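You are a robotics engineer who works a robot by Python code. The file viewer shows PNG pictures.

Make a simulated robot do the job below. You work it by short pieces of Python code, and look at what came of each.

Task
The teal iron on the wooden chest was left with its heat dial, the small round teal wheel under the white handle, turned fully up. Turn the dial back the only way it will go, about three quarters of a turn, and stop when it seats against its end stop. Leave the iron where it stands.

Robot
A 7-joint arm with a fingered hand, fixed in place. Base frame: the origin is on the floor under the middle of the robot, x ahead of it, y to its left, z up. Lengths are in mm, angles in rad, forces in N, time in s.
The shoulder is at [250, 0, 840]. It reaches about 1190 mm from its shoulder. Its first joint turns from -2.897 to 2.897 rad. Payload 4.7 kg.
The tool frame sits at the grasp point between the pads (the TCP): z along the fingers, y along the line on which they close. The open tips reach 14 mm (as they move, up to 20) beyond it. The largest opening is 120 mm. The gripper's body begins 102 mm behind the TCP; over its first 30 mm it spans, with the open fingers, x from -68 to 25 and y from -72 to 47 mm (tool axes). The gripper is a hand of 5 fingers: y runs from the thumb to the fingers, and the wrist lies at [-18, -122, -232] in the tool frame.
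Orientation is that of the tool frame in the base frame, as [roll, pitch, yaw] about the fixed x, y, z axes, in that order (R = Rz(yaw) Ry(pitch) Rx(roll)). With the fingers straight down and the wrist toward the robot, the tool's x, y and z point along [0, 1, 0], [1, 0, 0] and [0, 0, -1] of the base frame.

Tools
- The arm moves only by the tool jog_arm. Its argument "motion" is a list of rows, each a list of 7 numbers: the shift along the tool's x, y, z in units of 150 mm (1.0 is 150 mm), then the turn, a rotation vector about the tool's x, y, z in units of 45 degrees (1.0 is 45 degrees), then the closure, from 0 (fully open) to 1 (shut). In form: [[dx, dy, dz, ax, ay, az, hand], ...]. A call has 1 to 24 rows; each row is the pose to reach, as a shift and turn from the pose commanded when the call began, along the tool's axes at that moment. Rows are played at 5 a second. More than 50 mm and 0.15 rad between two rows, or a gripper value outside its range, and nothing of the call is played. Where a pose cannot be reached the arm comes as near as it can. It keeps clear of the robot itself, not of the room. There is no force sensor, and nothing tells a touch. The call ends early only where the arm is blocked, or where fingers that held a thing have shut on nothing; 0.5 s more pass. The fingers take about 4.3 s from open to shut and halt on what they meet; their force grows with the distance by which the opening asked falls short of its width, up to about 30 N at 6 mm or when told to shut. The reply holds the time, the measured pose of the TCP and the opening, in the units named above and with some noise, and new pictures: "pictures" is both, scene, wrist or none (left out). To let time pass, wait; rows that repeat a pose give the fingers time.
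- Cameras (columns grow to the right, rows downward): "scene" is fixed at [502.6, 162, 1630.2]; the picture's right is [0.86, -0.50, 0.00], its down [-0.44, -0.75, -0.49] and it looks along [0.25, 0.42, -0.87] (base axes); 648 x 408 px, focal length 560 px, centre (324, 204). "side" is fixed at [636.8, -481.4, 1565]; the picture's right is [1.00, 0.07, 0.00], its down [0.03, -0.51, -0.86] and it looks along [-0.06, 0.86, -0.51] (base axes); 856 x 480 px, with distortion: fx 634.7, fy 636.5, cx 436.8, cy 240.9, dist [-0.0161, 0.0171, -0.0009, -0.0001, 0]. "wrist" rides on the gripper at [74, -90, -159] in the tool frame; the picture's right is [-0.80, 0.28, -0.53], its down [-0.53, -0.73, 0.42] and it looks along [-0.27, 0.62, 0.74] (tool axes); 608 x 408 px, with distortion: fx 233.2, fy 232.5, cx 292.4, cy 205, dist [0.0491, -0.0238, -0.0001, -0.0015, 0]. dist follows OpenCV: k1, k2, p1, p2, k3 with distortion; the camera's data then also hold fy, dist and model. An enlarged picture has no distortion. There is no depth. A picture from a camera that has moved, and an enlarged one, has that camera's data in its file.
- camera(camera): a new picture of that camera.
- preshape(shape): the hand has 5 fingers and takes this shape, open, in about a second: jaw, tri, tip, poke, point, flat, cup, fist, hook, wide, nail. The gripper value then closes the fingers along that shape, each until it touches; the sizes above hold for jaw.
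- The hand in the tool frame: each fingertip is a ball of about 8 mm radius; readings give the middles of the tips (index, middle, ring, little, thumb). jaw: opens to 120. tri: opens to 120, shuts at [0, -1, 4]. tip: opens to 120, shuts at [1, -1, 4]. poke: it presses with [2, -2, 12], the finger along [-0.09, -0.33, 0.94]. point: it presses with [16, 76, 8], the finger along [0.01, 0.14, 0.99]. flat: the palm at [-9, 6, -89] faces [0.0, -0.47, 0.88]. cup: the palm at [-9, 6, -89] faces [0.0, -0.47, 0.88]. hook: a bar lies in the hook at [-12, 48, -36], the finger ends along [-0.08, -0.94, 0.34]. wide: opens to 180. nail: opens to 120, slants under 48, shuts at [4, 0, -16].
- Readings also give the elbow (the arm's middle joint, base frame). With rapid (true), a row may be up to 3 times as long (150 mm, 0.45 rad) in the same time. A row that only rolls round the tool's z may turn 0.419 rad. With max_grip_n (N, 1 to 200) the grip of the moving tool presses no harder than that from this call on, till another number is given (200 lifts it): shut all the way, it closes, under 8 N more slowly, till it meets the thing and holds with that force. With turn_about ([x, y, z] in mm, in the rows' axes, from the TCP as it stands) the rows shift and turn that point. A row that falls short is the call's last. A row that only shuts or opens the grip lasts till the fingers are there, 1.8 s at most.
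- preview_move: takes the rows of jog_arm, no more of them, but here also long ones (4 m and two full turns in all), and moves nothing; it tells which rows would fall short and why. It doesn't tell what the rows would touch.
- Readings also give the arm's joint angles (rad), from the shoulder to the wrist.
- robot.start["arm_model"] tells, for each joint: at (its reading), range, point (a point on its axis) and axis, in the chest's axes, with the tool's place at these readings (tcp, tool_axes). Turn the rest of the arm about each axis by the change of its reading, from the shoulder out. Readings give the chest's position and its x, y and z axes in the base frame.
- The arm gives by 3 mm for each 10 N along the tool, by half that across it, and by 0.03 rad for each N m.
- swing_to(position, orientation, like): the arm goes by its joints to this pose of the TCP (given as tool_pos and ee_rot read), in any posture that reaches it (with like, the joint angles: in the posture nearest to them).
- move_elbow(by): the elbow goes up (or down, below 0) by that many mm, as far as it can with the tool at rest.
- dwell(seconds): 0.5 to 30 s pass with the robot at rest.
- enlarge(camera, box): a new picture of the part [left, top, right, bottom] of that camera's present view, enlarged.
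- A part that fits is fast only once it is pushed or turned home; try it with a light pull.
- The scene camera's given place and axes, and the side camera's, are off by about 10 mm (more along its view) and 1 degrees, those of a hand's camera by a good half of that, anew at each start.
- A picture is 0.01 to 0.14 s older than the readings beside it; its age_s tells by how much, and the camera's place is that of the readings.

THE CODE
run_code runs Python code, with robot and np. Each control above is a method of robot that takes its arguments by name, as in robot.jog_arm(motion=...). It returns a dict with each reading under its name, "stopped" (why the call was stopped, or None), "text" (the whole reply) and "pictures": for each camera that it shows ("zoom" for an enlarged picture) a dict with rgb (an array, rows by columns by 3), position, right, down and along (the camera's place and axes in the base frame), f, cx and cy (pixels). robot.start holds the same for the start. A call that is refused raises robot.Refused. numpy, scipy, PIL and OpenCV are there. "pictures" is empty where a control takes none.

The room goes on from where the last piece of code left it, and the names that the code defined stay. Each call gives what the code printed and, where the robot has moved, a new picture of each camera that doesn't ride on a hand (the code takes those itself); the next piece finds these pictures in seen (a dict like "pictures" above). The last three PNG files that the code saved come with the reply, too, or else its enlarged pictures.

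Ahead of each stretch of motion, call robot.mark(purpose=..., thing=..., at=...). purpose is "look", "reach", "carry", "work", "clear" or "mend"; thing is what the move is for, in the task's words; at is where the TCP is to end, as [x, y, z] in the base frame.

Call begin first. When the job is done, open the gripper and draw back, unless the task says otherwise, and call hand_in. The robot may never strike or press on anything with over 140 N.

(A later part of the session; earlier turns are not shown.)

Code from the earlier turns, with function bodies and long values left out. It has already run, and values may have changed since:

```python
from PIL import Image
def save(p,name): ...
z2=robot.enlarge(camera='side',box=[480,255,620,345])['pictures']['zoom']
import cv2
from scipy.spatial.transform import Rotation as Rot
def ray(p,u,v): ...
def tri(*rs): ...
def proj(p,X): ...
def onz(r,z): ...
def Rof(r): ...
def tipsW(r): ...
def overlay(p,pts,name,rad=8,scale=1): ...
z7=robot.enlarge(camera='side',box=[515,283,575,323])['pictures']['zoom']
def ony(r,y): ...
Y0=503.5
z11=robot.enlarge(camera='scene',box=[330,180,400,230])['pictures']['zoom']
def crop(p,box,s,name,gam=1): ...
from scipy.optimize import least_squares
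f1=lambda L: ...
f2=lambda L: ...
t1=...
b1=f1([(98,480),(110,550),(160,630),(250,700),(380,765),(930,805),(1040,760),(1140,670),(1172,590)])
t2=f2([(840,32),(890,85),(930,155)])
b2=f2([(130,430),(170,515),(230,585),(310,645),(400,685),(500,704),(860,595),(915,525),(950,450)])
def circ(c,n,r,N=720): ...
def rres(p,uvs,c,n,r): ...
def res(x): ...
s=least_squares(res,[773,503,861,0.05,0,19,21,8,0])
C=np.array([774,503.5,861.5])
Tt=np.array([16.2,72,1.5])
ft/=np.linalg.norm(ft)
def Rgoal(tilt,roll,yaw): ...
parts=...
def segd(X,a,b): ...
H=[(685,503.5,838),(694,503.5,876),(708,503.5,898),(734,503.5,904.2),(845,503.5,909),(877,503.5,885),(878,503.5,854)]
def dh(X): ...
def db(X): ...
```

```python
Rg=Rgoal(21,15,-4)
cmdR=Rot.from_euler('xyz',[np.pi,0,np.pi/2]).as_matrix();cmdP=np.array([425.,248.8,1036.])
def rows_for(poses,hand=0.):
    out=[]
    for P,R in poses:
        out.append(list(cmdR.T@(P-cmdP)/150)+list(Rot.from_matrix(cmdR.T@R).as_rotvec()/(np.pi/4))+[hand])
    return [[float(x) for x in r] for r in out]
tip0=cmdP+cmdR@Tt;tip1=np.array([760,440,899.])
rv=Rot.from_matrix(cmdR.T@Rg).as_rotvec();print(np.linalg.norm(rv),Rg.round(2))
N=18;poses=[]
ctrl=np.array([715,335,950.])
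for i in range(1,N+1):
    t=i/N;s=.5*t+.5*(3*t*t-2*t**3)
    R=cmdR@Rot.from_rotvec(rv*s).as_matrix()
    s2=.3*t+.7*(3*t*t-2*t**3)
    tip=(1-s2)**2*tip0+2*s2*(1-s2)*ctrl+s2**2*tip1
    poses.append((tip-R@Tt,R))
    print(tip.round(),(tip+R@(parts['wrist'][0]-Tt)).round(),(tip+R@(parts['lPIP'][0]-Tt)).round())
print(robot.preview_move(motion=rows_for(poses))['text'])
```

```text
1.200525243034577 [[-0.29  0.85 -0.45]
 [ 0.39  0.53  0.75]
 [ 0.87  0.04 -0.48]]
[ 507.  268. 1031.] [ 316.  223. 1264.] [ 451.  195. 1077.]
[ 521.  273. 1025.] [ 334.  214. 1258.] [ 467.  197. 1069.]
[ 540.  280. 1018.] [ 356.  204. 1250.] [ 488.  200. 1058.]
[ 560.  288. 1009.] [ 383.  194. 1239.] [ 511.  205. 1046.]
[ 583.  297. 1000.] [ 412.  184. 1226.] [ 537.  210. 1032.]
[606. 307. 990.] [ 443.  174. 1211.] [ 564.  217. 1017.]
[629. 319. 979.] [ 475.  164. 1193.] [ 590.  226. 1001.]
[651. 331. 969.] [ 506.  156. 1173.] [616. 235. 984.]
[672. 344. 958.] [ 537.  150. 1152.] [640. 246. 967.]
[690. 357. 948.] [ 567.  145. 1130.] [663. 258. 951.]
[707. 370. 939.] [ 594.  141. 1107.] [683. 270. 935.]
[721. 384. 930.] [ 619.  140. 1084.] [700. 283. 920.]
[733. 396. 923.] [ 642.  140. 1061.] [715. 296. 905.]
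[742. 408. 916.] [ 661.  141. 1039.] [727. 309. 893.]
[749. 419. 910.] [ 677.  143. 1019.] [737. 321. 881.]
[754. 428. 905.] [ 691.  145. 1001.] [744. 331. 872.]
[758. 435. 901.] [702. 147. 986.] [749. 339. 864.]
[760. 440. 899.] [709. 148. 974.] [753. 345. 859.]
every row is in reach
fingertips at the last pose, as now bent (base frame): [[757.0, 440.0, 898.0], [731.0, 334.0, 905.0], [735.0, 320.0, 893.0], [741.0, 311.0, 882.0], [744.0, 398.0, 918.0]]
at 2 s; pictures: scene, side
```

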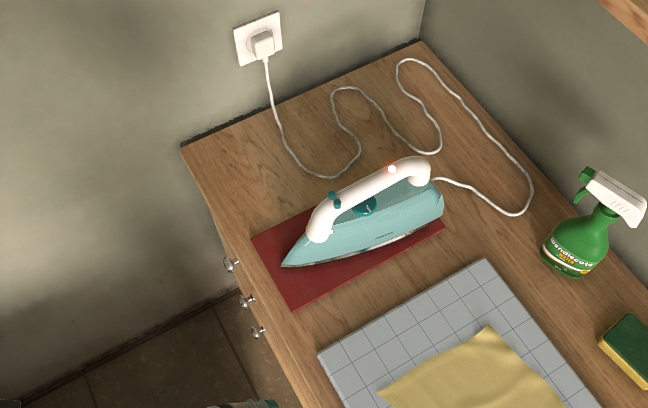

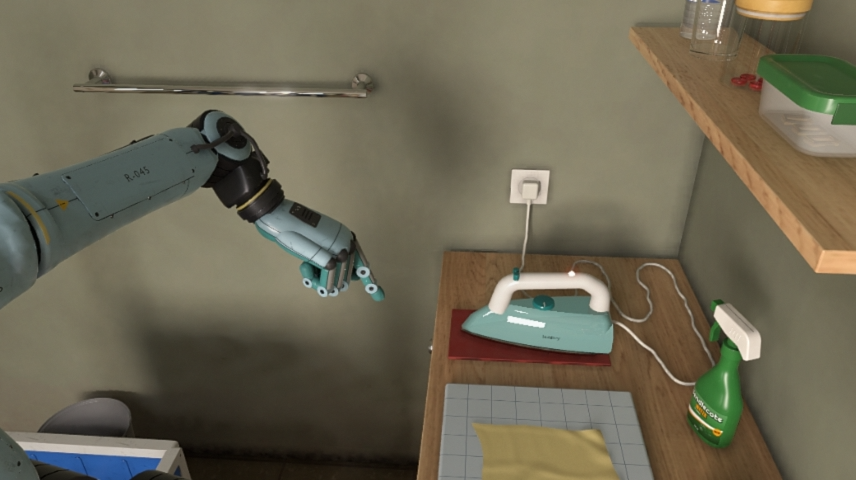

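```python
def go(poses,hand=0.,**kw):
    global cmdP,cmdR
    r=robot.jog_arm(motion=rows_for(poses,hand),**kw)
    if r['stopped'] is None: cmdP,cmdR=np.array(poses[-1][0],float),poses[-1][1]
    else: print('STOPPED',r['stopped']);cmdP,cmdR=np.array(r['tool_pos'],float),Rof(r)
    print(r['text']);return r
robot.mark(purpose='reach',thing='heat dial',at=[float(x) for x in poses[-1][0]])
r3=go(poses)
print(cmdP,tipsW(r3)[0])
a1=robot.enlarge(camera='scene',box=[310,150,470,290])['pictures']['zoom'];overlay(a1,tipsW(r3),'o1.png',scale=2)
a2=robot.enlarge(camera='side',box=[480,255,620,345])['pictures']['zoom'];overlay(a2,tipsW(r3),'o2.png',scale=1.5)
a3=robot.camera(camera='wrist')['pictures']['wrist'];overlay(a3,tipsW(r3),'o3.png',scale=2)
```

```text
time_s: 6.3
tool_pos: [704.6, 393.8, 883.3]
ee_rot: [3.059, -1.066, 2.206]
gripper_width: 0.0
shape: point
fingertips: [[16.2, 69.7, 2.4], [-12.3, -7.7, -68.3], [-28.7, -12.2, -75.0], [-43.9, -12.5, -78.9], [21.0, 35.7, -31.9]]
joint angles: [-0.309, -0.204, 0.895, 1.634, 1.604, 0.983, -1.028]
elbow: [380.3, 44.0, 1238.4]
joints allow a turn about the tool's z of: [3.491, -1.92]
chest position: [249.4, -0.8, 839.3]
chest axes: [[1.0, 0.0, -0.0001], [0.0, 1.0, -0.0001], [0.0001, 0.0001, 1.0]]
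[704.23233593 394.50217035 882.61082244] [757.76860228 439.07289946 899.10361686]
at 6 s; pictures: scene, side, o1.png, o2.png, o3.png
```

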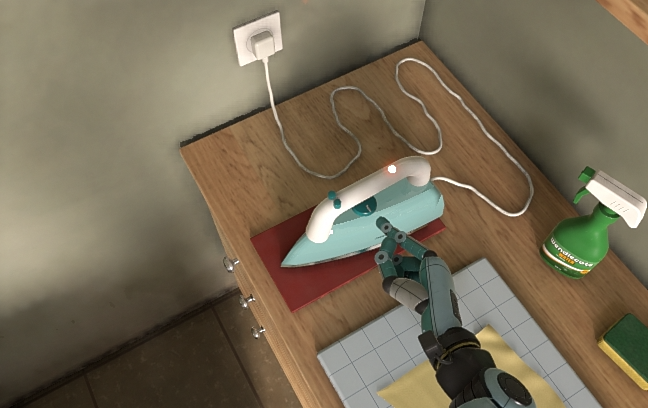

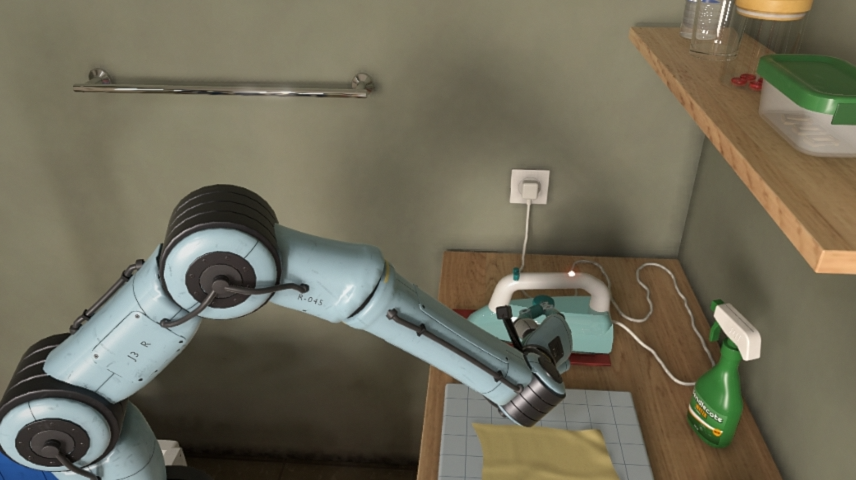

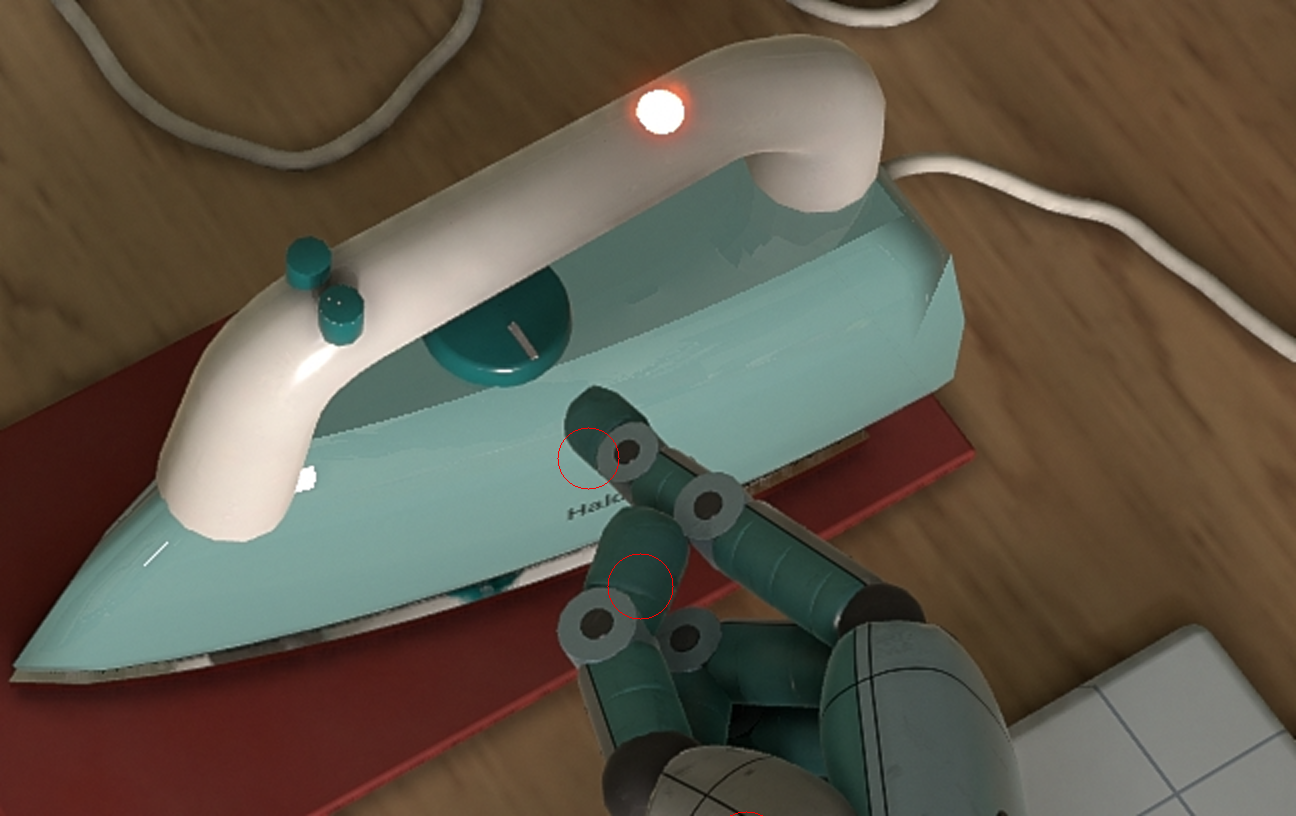

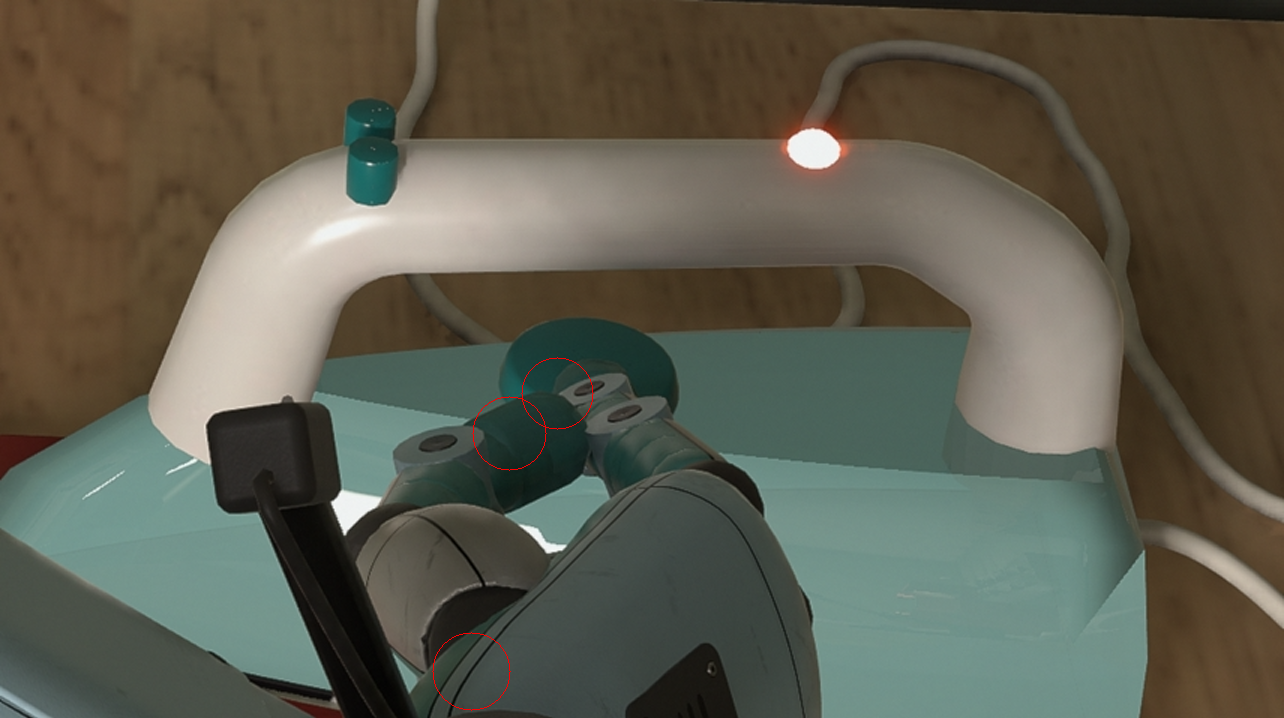

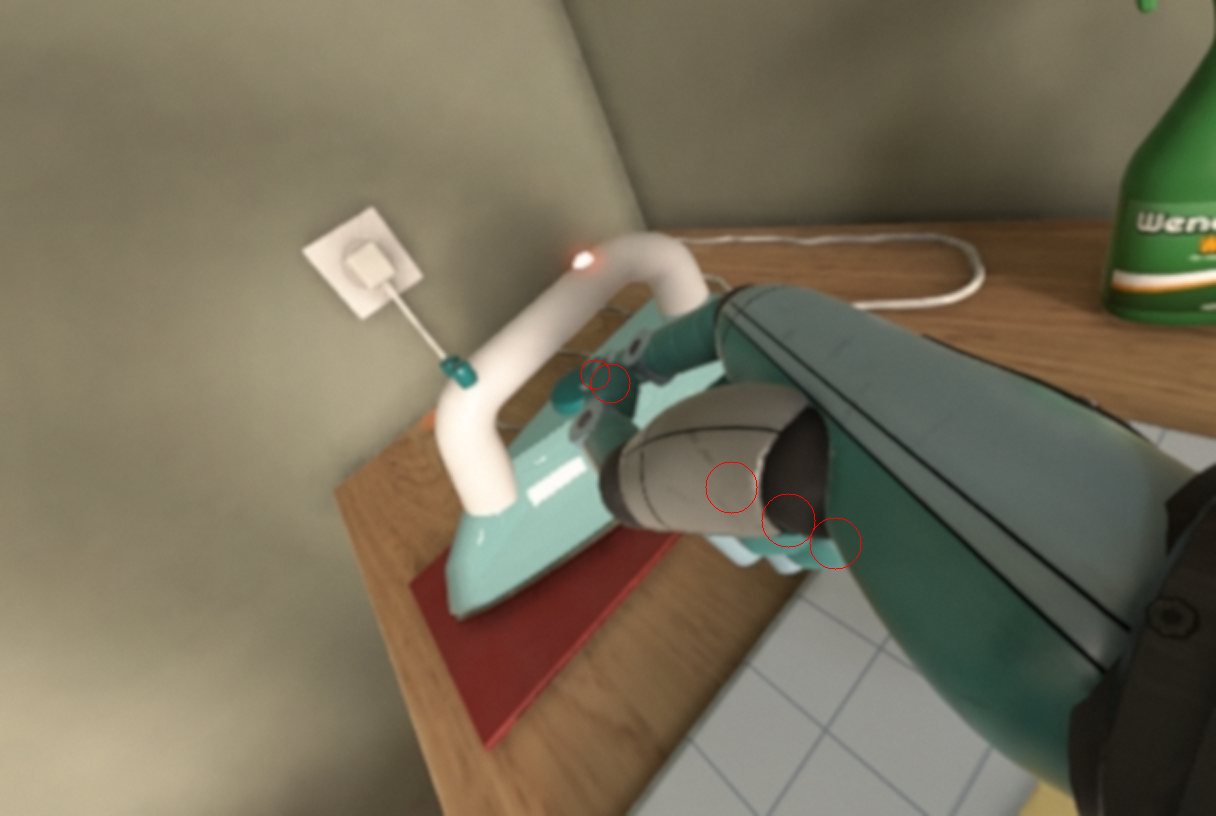

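```python
b1=robot.enlarge(camera='scene',box=[335,198,443,266])['pictures']['zoom'];crop(b1,(100,0,500,408),3,'c1.png',.7)
b2=robot.enlarge(camera='side',box=[510,290,570,324])['pictures']['zoom'];crop(b2,(0,0,856,480),1.5,'c2.png',.7)
for n,a,b in [('dip',(627,452),(590,388)),('pip',(708,506),(625,412)),('thumbIP',(597,624),(439,442))]:
    print(n,tri(ray(a1,*((np.array(a)+.5)/2-.5)),ray(a2,*((np.array(b)+.5)/1.5-.5))))
```

```text
dip (array([764.5, 433.3, 905.1]), [0.4, 0.4])
pip (array([768.6, 406.1, 918.7]), [0.3, 0.3])
thumbIP (array([728.6, 393.8, 918. ]), [0.4, 0.4])
at 6 s; pictures: c1.png, c2.png
```

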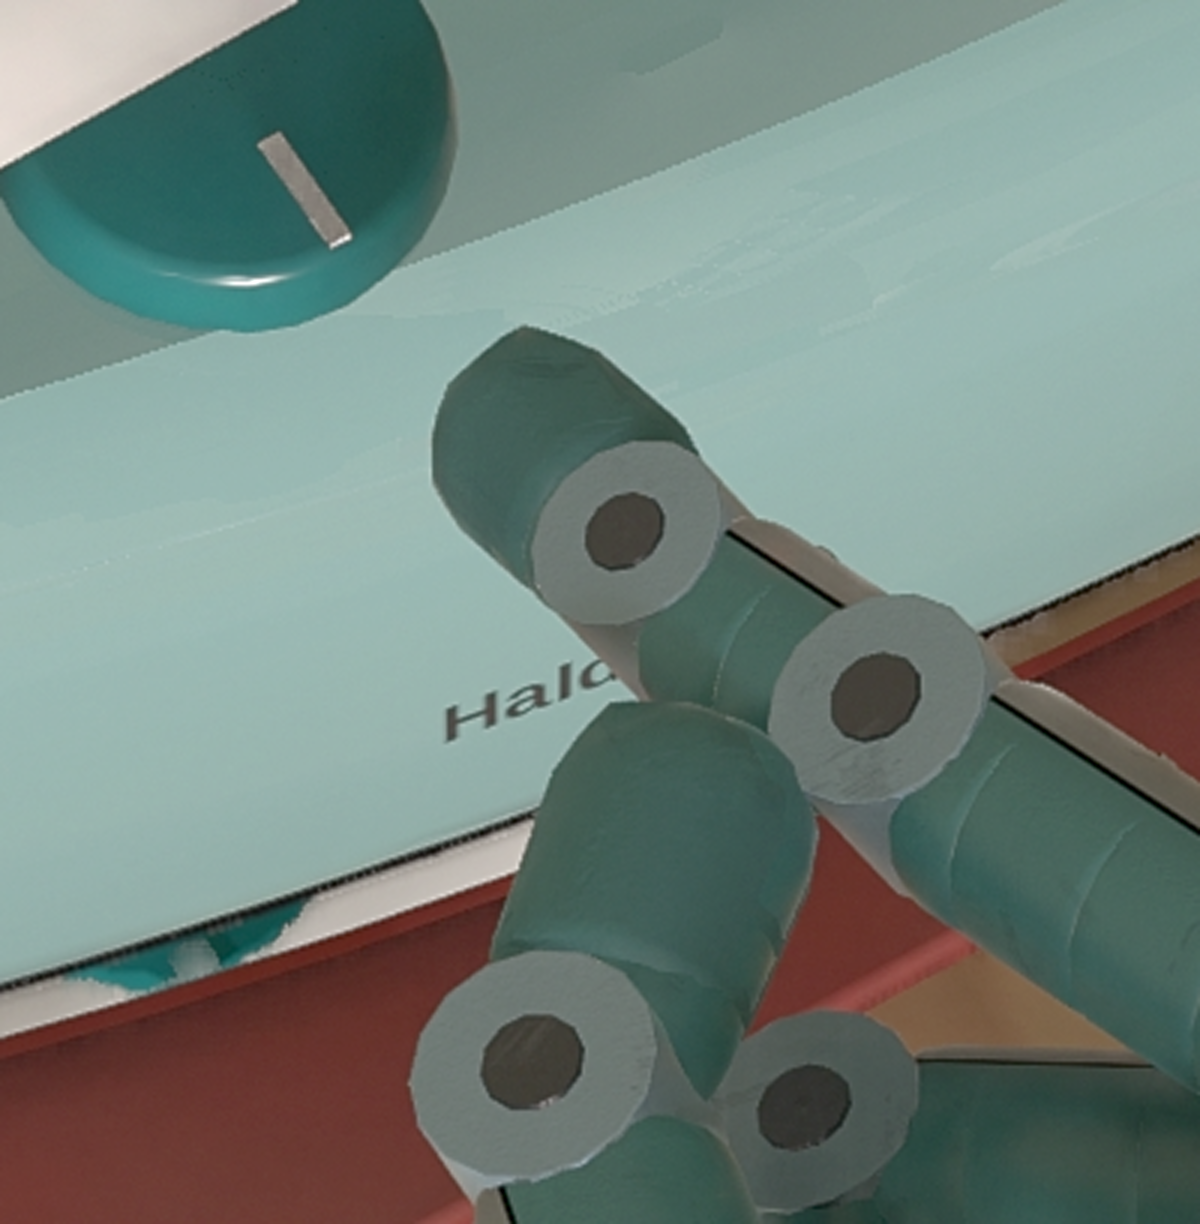

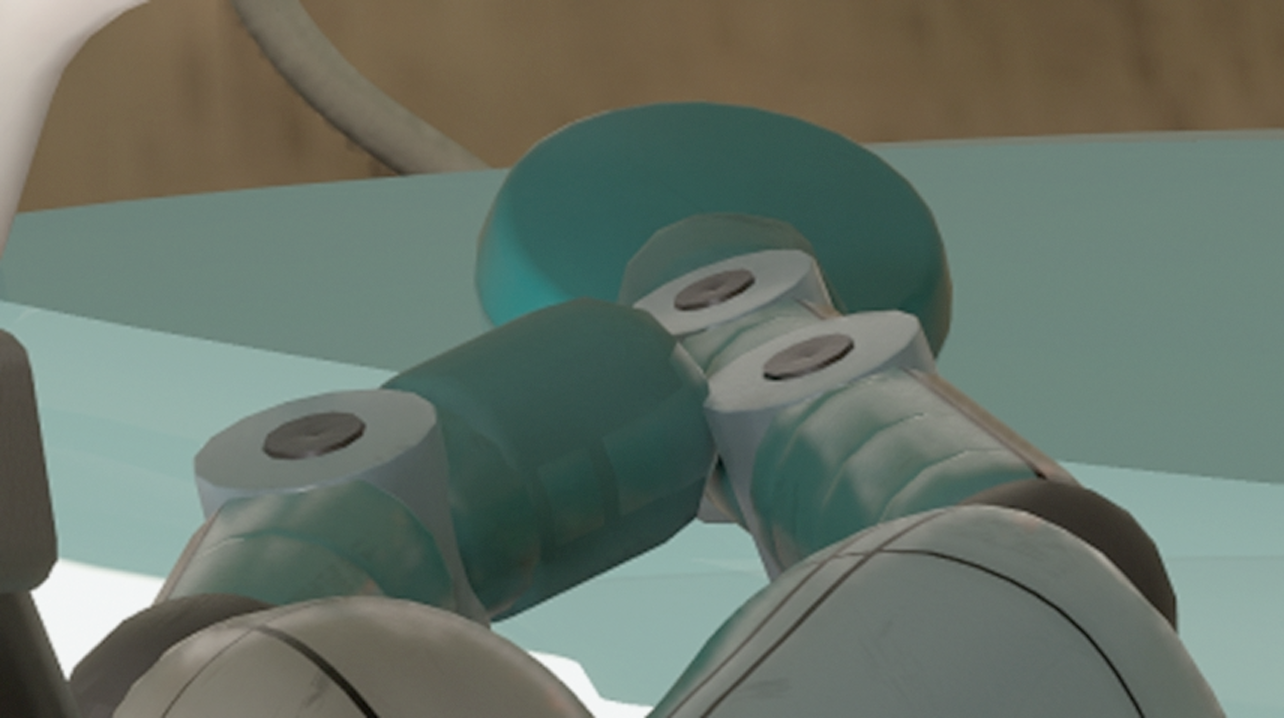

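```python
g1=lambda a:(np.array(a)+.5)/3-.5+[100,0]
g2=lambda a:(np.array(a)+.5)/1.5-.5
out={}
for n,a,b in [('dip',(624,531),(714,288)),('pip',(876,696),(808,355)),('th',(532,1061),(314,433)),('ball',(530,438),(725,315))]:
    out[n]=tri(ray(b1,*g1(a)),ray(b2,*g2(b)));print(n,out[n])
R3=Rof(r3)
d=out['dip'][0]-out['pip'][0];print(d,np.linalg.norm(d),R3.T@d/np.linalg.norm(d))
print('finger dir',R3@ft,'up',R3[:,0])
print('ball-reading',out['ball'][0]-tipsW(r3)[0], 'ball-dip tool',R3.T@(out['ball'][0]-out['dip'][0]))
```

```text
dip (array([764.3, 433.2, 905.3]), [0.5, 0.5])
pip (array([768.7, 406.2, 918.4]), [0.5, 0.5])
th (array([728.5, 393.9, 917.9]), [0.6, 0.6])
ball (array([767.8, 449.8, 890.5]), [0.5, 0.5])
[ -4.4  27.  -13.1] 30.331007236819573 [0.01014059 0.33481719 0.94222854]
finger dir [-0.07151934  0.93124216 -0.35731361] up [-0.28695725  0.38929773  0.87527299]
ball-reading [10.03139772 10.72710054 -8.60361686] ball-dip tool [-7.49604842 11.21820153 18.02251959]
at 6 s; pictures: none, as the robot has not moved
```

```python
C=np.array([774,504,861.3])
ballcam=out['ball'][0]
OFF=np.array(r3['tool_pos'])-ballcam   # tcp = ball(camera frame)+OFF
print(OFF,cmdP-ballcam)
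def pose(b): return (np.array(b,float)+OFF,Rg)
def onc(a,h,r=14): return C+[r*np.cos(np.radians(a)),r*np.sin(np.radians(a)),8+h]
p0=cmdP-OFF;p2=onc(128,1.5);p1=np.array([766,482,873.])
poses=[]
for t in [.12,.3,.5,.68,.83,.94,1]:
    poses.append(pose((1-t)**2*p0+2*t*(1-t)*p1+t*t*p2))
robot.mark(purpose='reach',thing='heat dial',at=[float(x) for x in poses[-1][0]])
r4=go(poses);print(cmdP,tipsW(r4)[0])
def look():
    global b1,b2,b3
    b1=robot.enlarge(camera='scene',box=[320,175,428,243])['pictures']['zoom'];crop(b1,(100,50,500,350),3,'c1.png',.7)
    b2=robot.enlarge(camera='side',box=[510,276,580,316])['pictures']['zoom'];crop(b2,(0,0,856,480),1.5,'c2.png',.7)
    b3=robot.enlarge(camera='wrist',box=[245,150,347,218])['pictures']['zoom'];crop(b3,(0,0,608,408),2,'c3.png',.7)
look()
```

```text
[-63.2 -56.   -7.2] [-63.56766407 -55.29782965  -7.88917756]
time_s: 8.1
tool_pos: [702.9, 459.1, 864.4]
ee_rot: [3.059, -1.066, 2.206]
gripper_width: 0.0
shape: point
fingertips: [[16.2, 69.7, 2.4], [-12.3, -7.7, -68.3], [-28.7, -12.2, -75.0], [-43.9, -12.5, -78.9], [21.0, 35.7, -31.9]]
joint angles: [-0.433, -0.148, 0.92, 1.571, 1.709, 0.895, -1.059]
elbow: [399.0, 67.4, 1227.1]
joints allow a turn about the tool's z of: [3.665, -2.269]
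chest position: [249.4, -0.8, 839.3]
chest axes: [[1.0, 0.0, -0.0001], [0.0, 1.0, -0.0001], [0.0001, 0.0001, 1.0]]
[702.18073935 459.03215055 863.6       ] [756.06860228 504.37289946 880.20361686]
at 8 s; pictures: scene, side, c1.png, c2.png, c3.png
```

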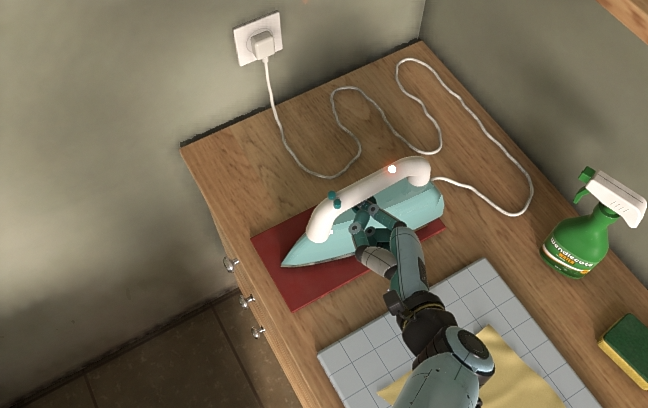

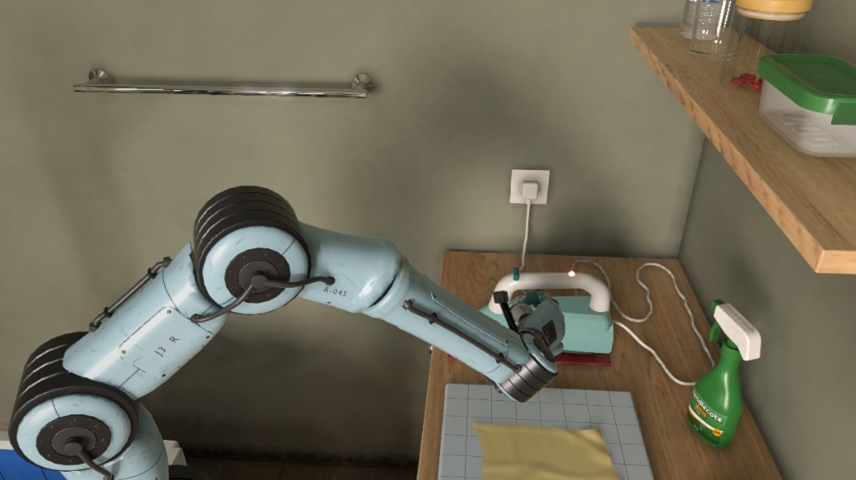

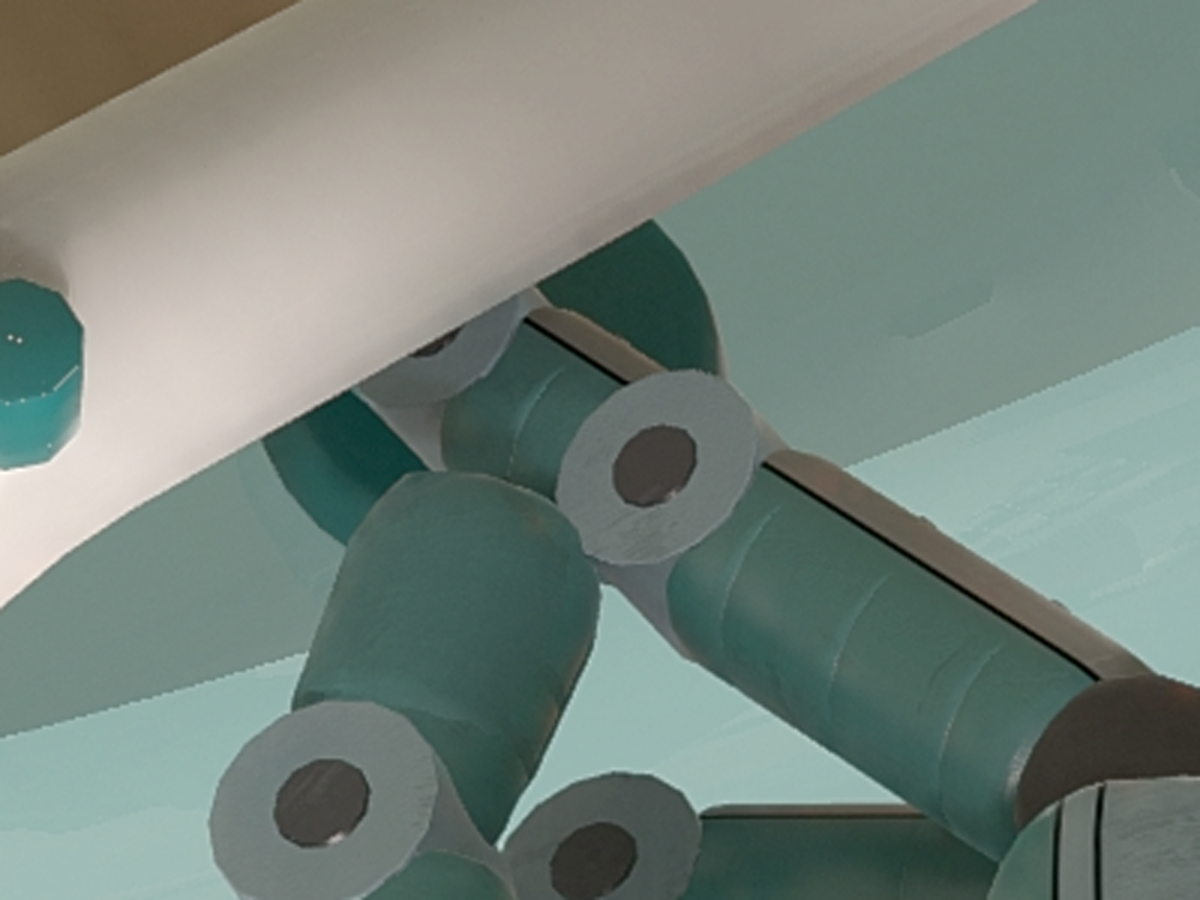

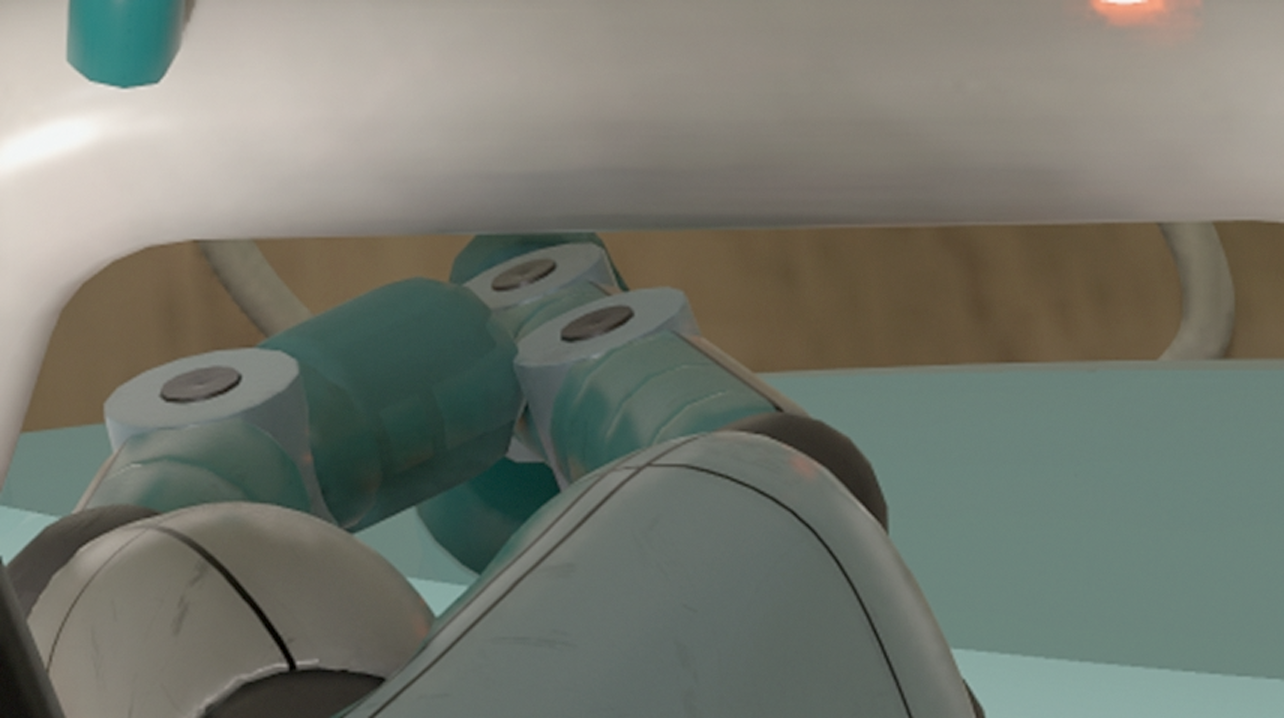

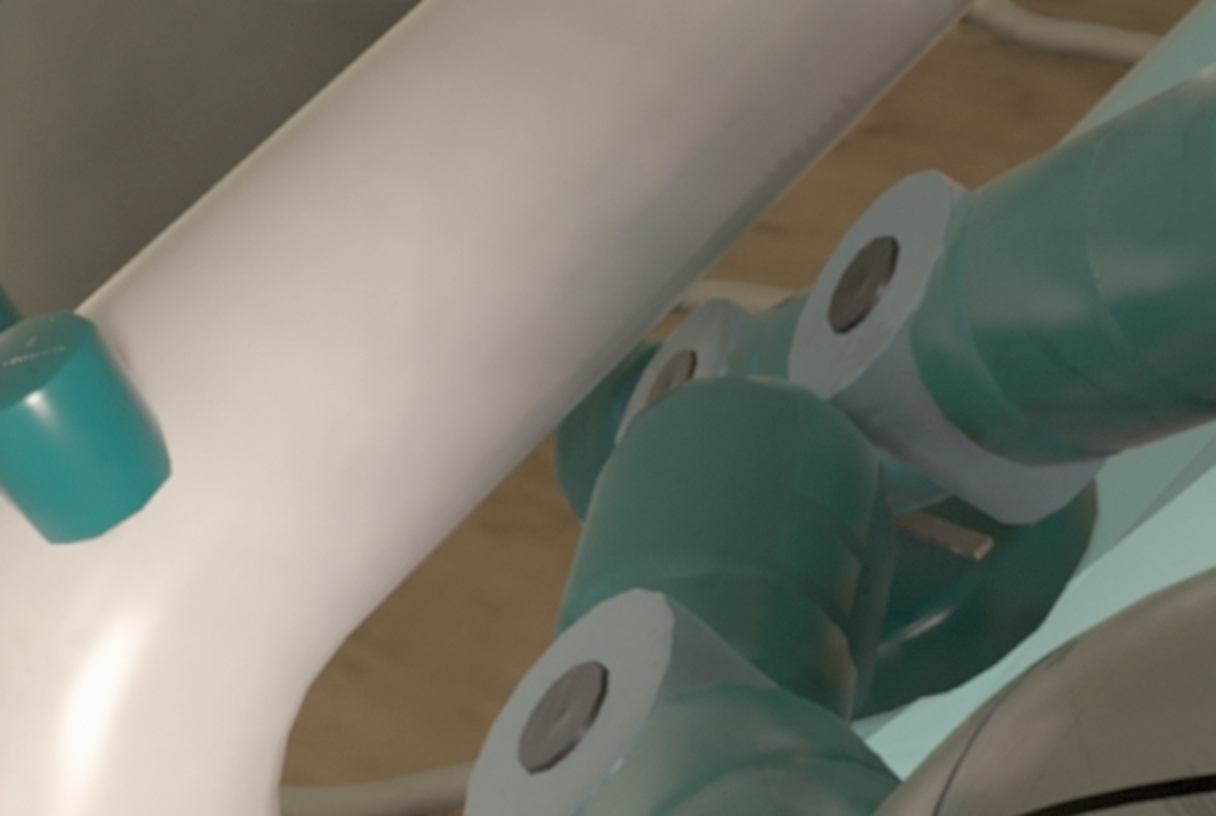

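```python
g1=lambda a:(np.array(a)+.5)/3-.5+[100,50]
pipoff=out['ball'][0]-out['pip'][0]
print('ball now',tri(ray(b1,*g1((654,466))),ray(b2,*g2((597,323))))[0]+pipoff,'wanted',p2)
poses=[pose(onc(128,-1)),pose(onc(128,-3.5))]+[pose(onc(a,-3.5)) for a in (136,146,156,166)]
robot.mark(purpose='work',thing='heat dial',at=[float(x) for x in poses[-1][0]])
r5=go(poses);print(cmdP,tipsW(r5)[0]);look()
```

```text
ball now [765.2 514.4 871.6] wanted [765.38073935 515.03215055 870.8       ]
time_s: 9.8
tool_pos: [698.1, 450.6, 857.7]
ee_rot: [3.055, -1.066, 2.205]
gripper_width: 114.2
shape: point
fingertips: [[16.1, 76.3, -2.7], [-12.3, -7.7, -68.3], [-28.7, -12.2, -75.0], [-43.9, -12.5, -78.9], [21.0, 35.7, -31.9]]
joint angles: [-0.422, -0.161, 0.934, 1.585, 1.716, 0.902, -1.08]
elbow: [397.0, 66.8, 1224.4]
joints allow a turn about the tool's z of: [3.665, -2.269]
chest position: [249.4, -0.8, 839.3]
chest axes: [[1.0, 0.0, -0.0001], [0.0, 1.0, -0.0001], [0.0001, 0.0001, 1.0]]
[697.21585983 451.38690654 858.6       ] [759.34824098 495.22591269 876.28415707]
at 10 s; pictures: scene, side, c1.png, c2.png, c3.png
```

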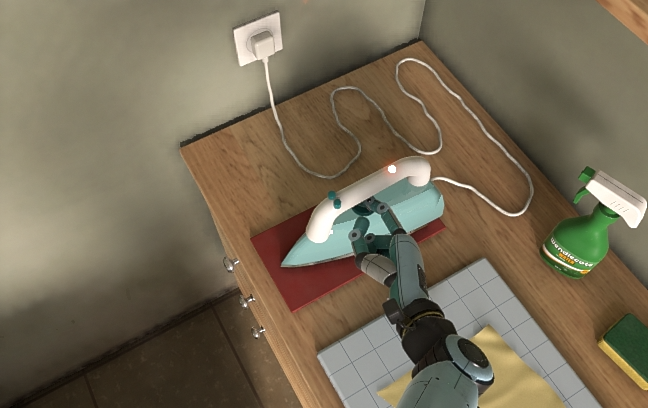

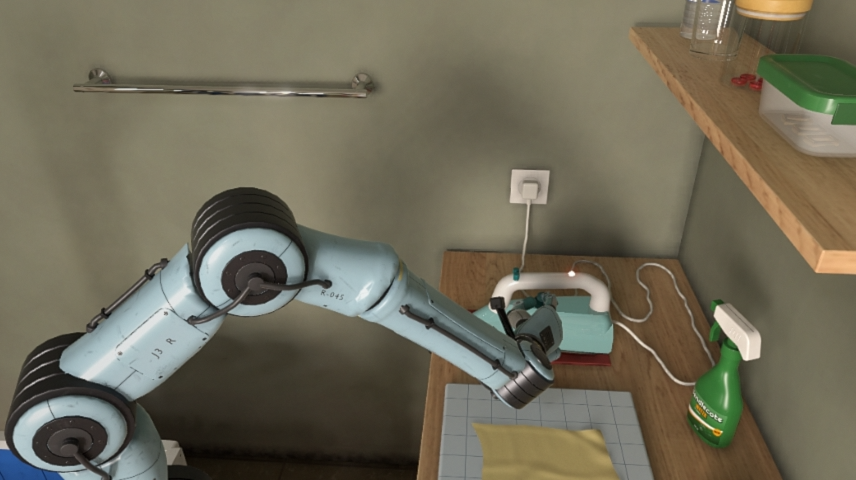

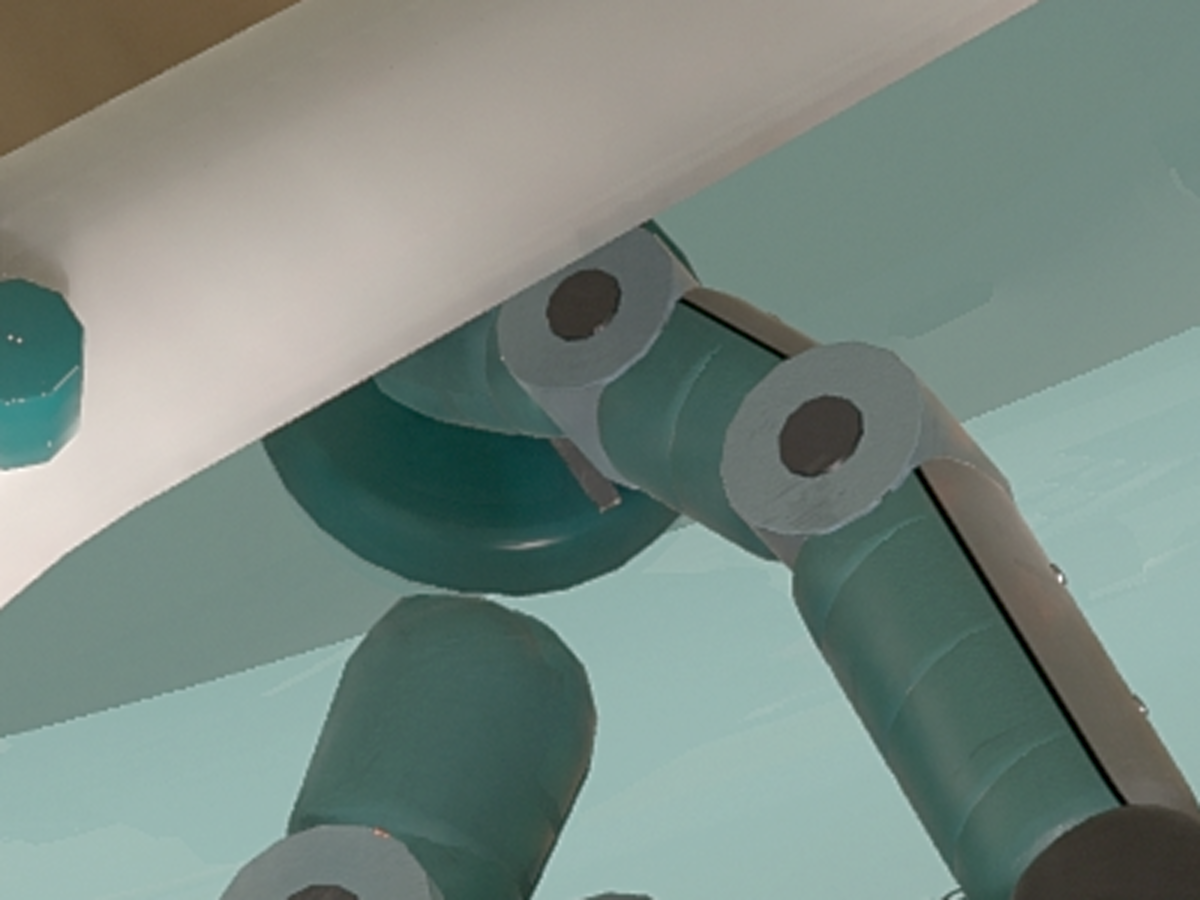

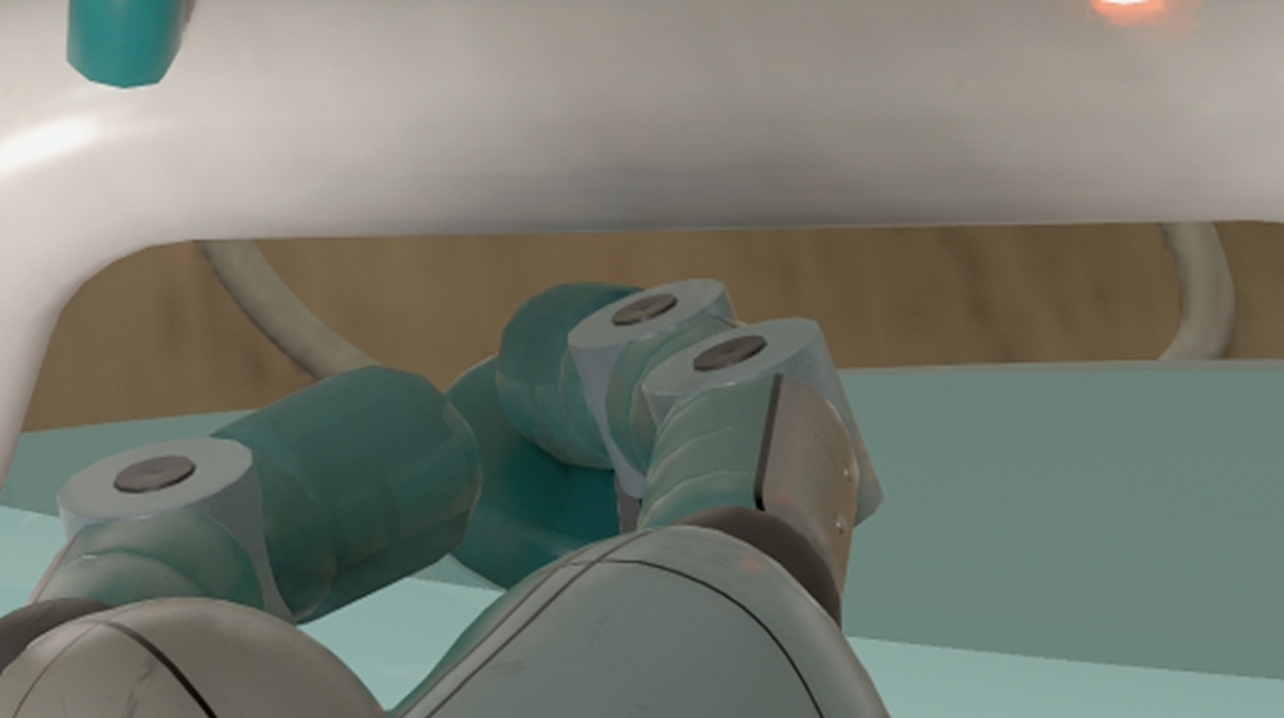

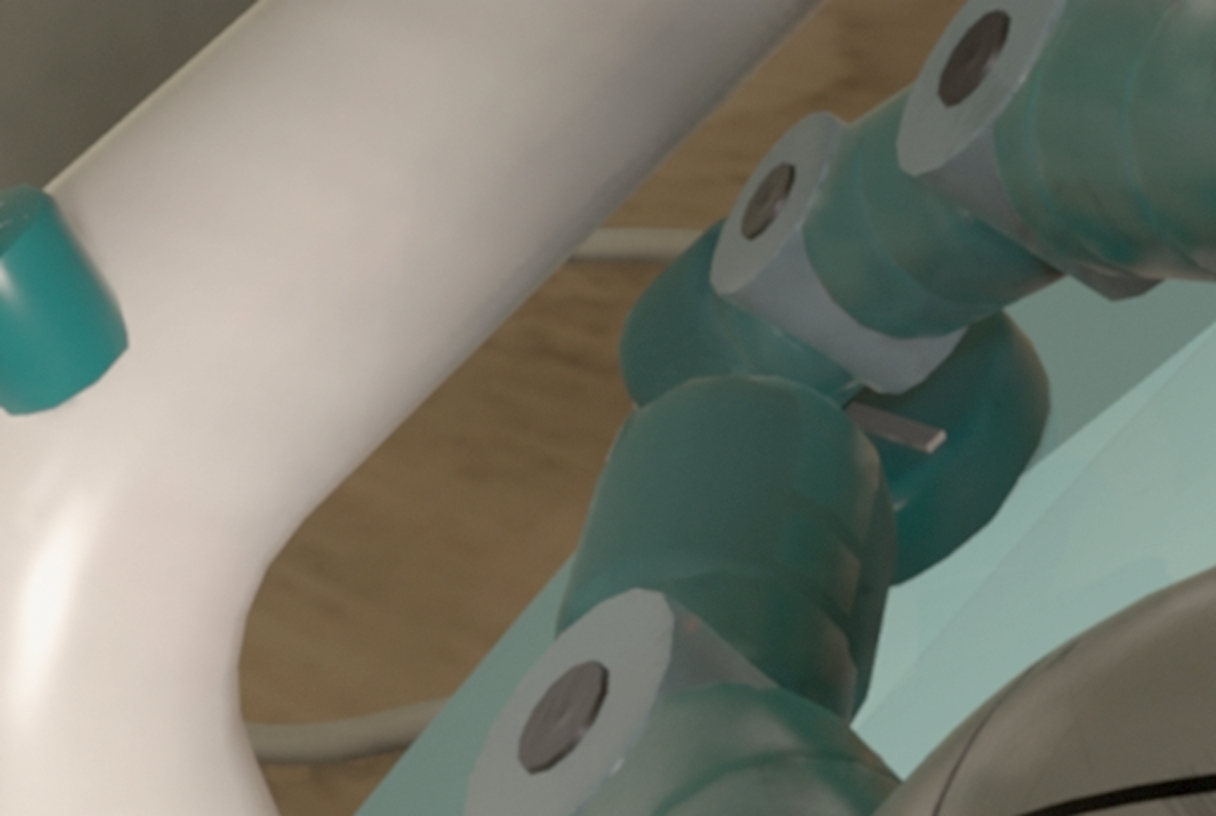

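```python
for n,a,b in [('dip',(584,304),(644,309)),('pip',(821,436),(729,353))]:
    print(n,tri(ray(b1,*g1(a)),ray(b2,*g2(b))))
r6=robot.dwell(seconds=0.5);print(r6['text']);print(tipsW(r6)[0]);look()
```

```text
dip (array([773.8, 492.4, 886.5]), [0.7, 0.7])
pip (array([779.1, 465.9, 900. ]), [0.8, 0.8])
time_s: 10.3
tool_pos: [698.4, 450.5, 858.2]
ee_rot: [3.051, -1.066, 2.209]
gripper_width: 0.0
shape: point
fingertips: [[17.4, 73.9, -0.7], [-12.3, -7.7, -68.3], [-28.7, -12.2, -75.0], [-43.9, -12.5, -78.9], [21.0, 35.7, -31.9]]
joint angles: [-0.422, -0.161, 0.934, 1.585, 1.716, 0.902, -1.08]
elbow: [395.9, 65.2, 1225.6]
chest position: [249.4, -0.9, 839.3]
chest axes: [[1.0, -0.0001, -0.0001], [0.0001, 1.0, 0.0], [0.0001, 0.0, 1.0]]
[756.29617129 495.87667933 877.00027455]
at 10 s; pictures: scene, side, c1.png, c2.png, c3.png
```

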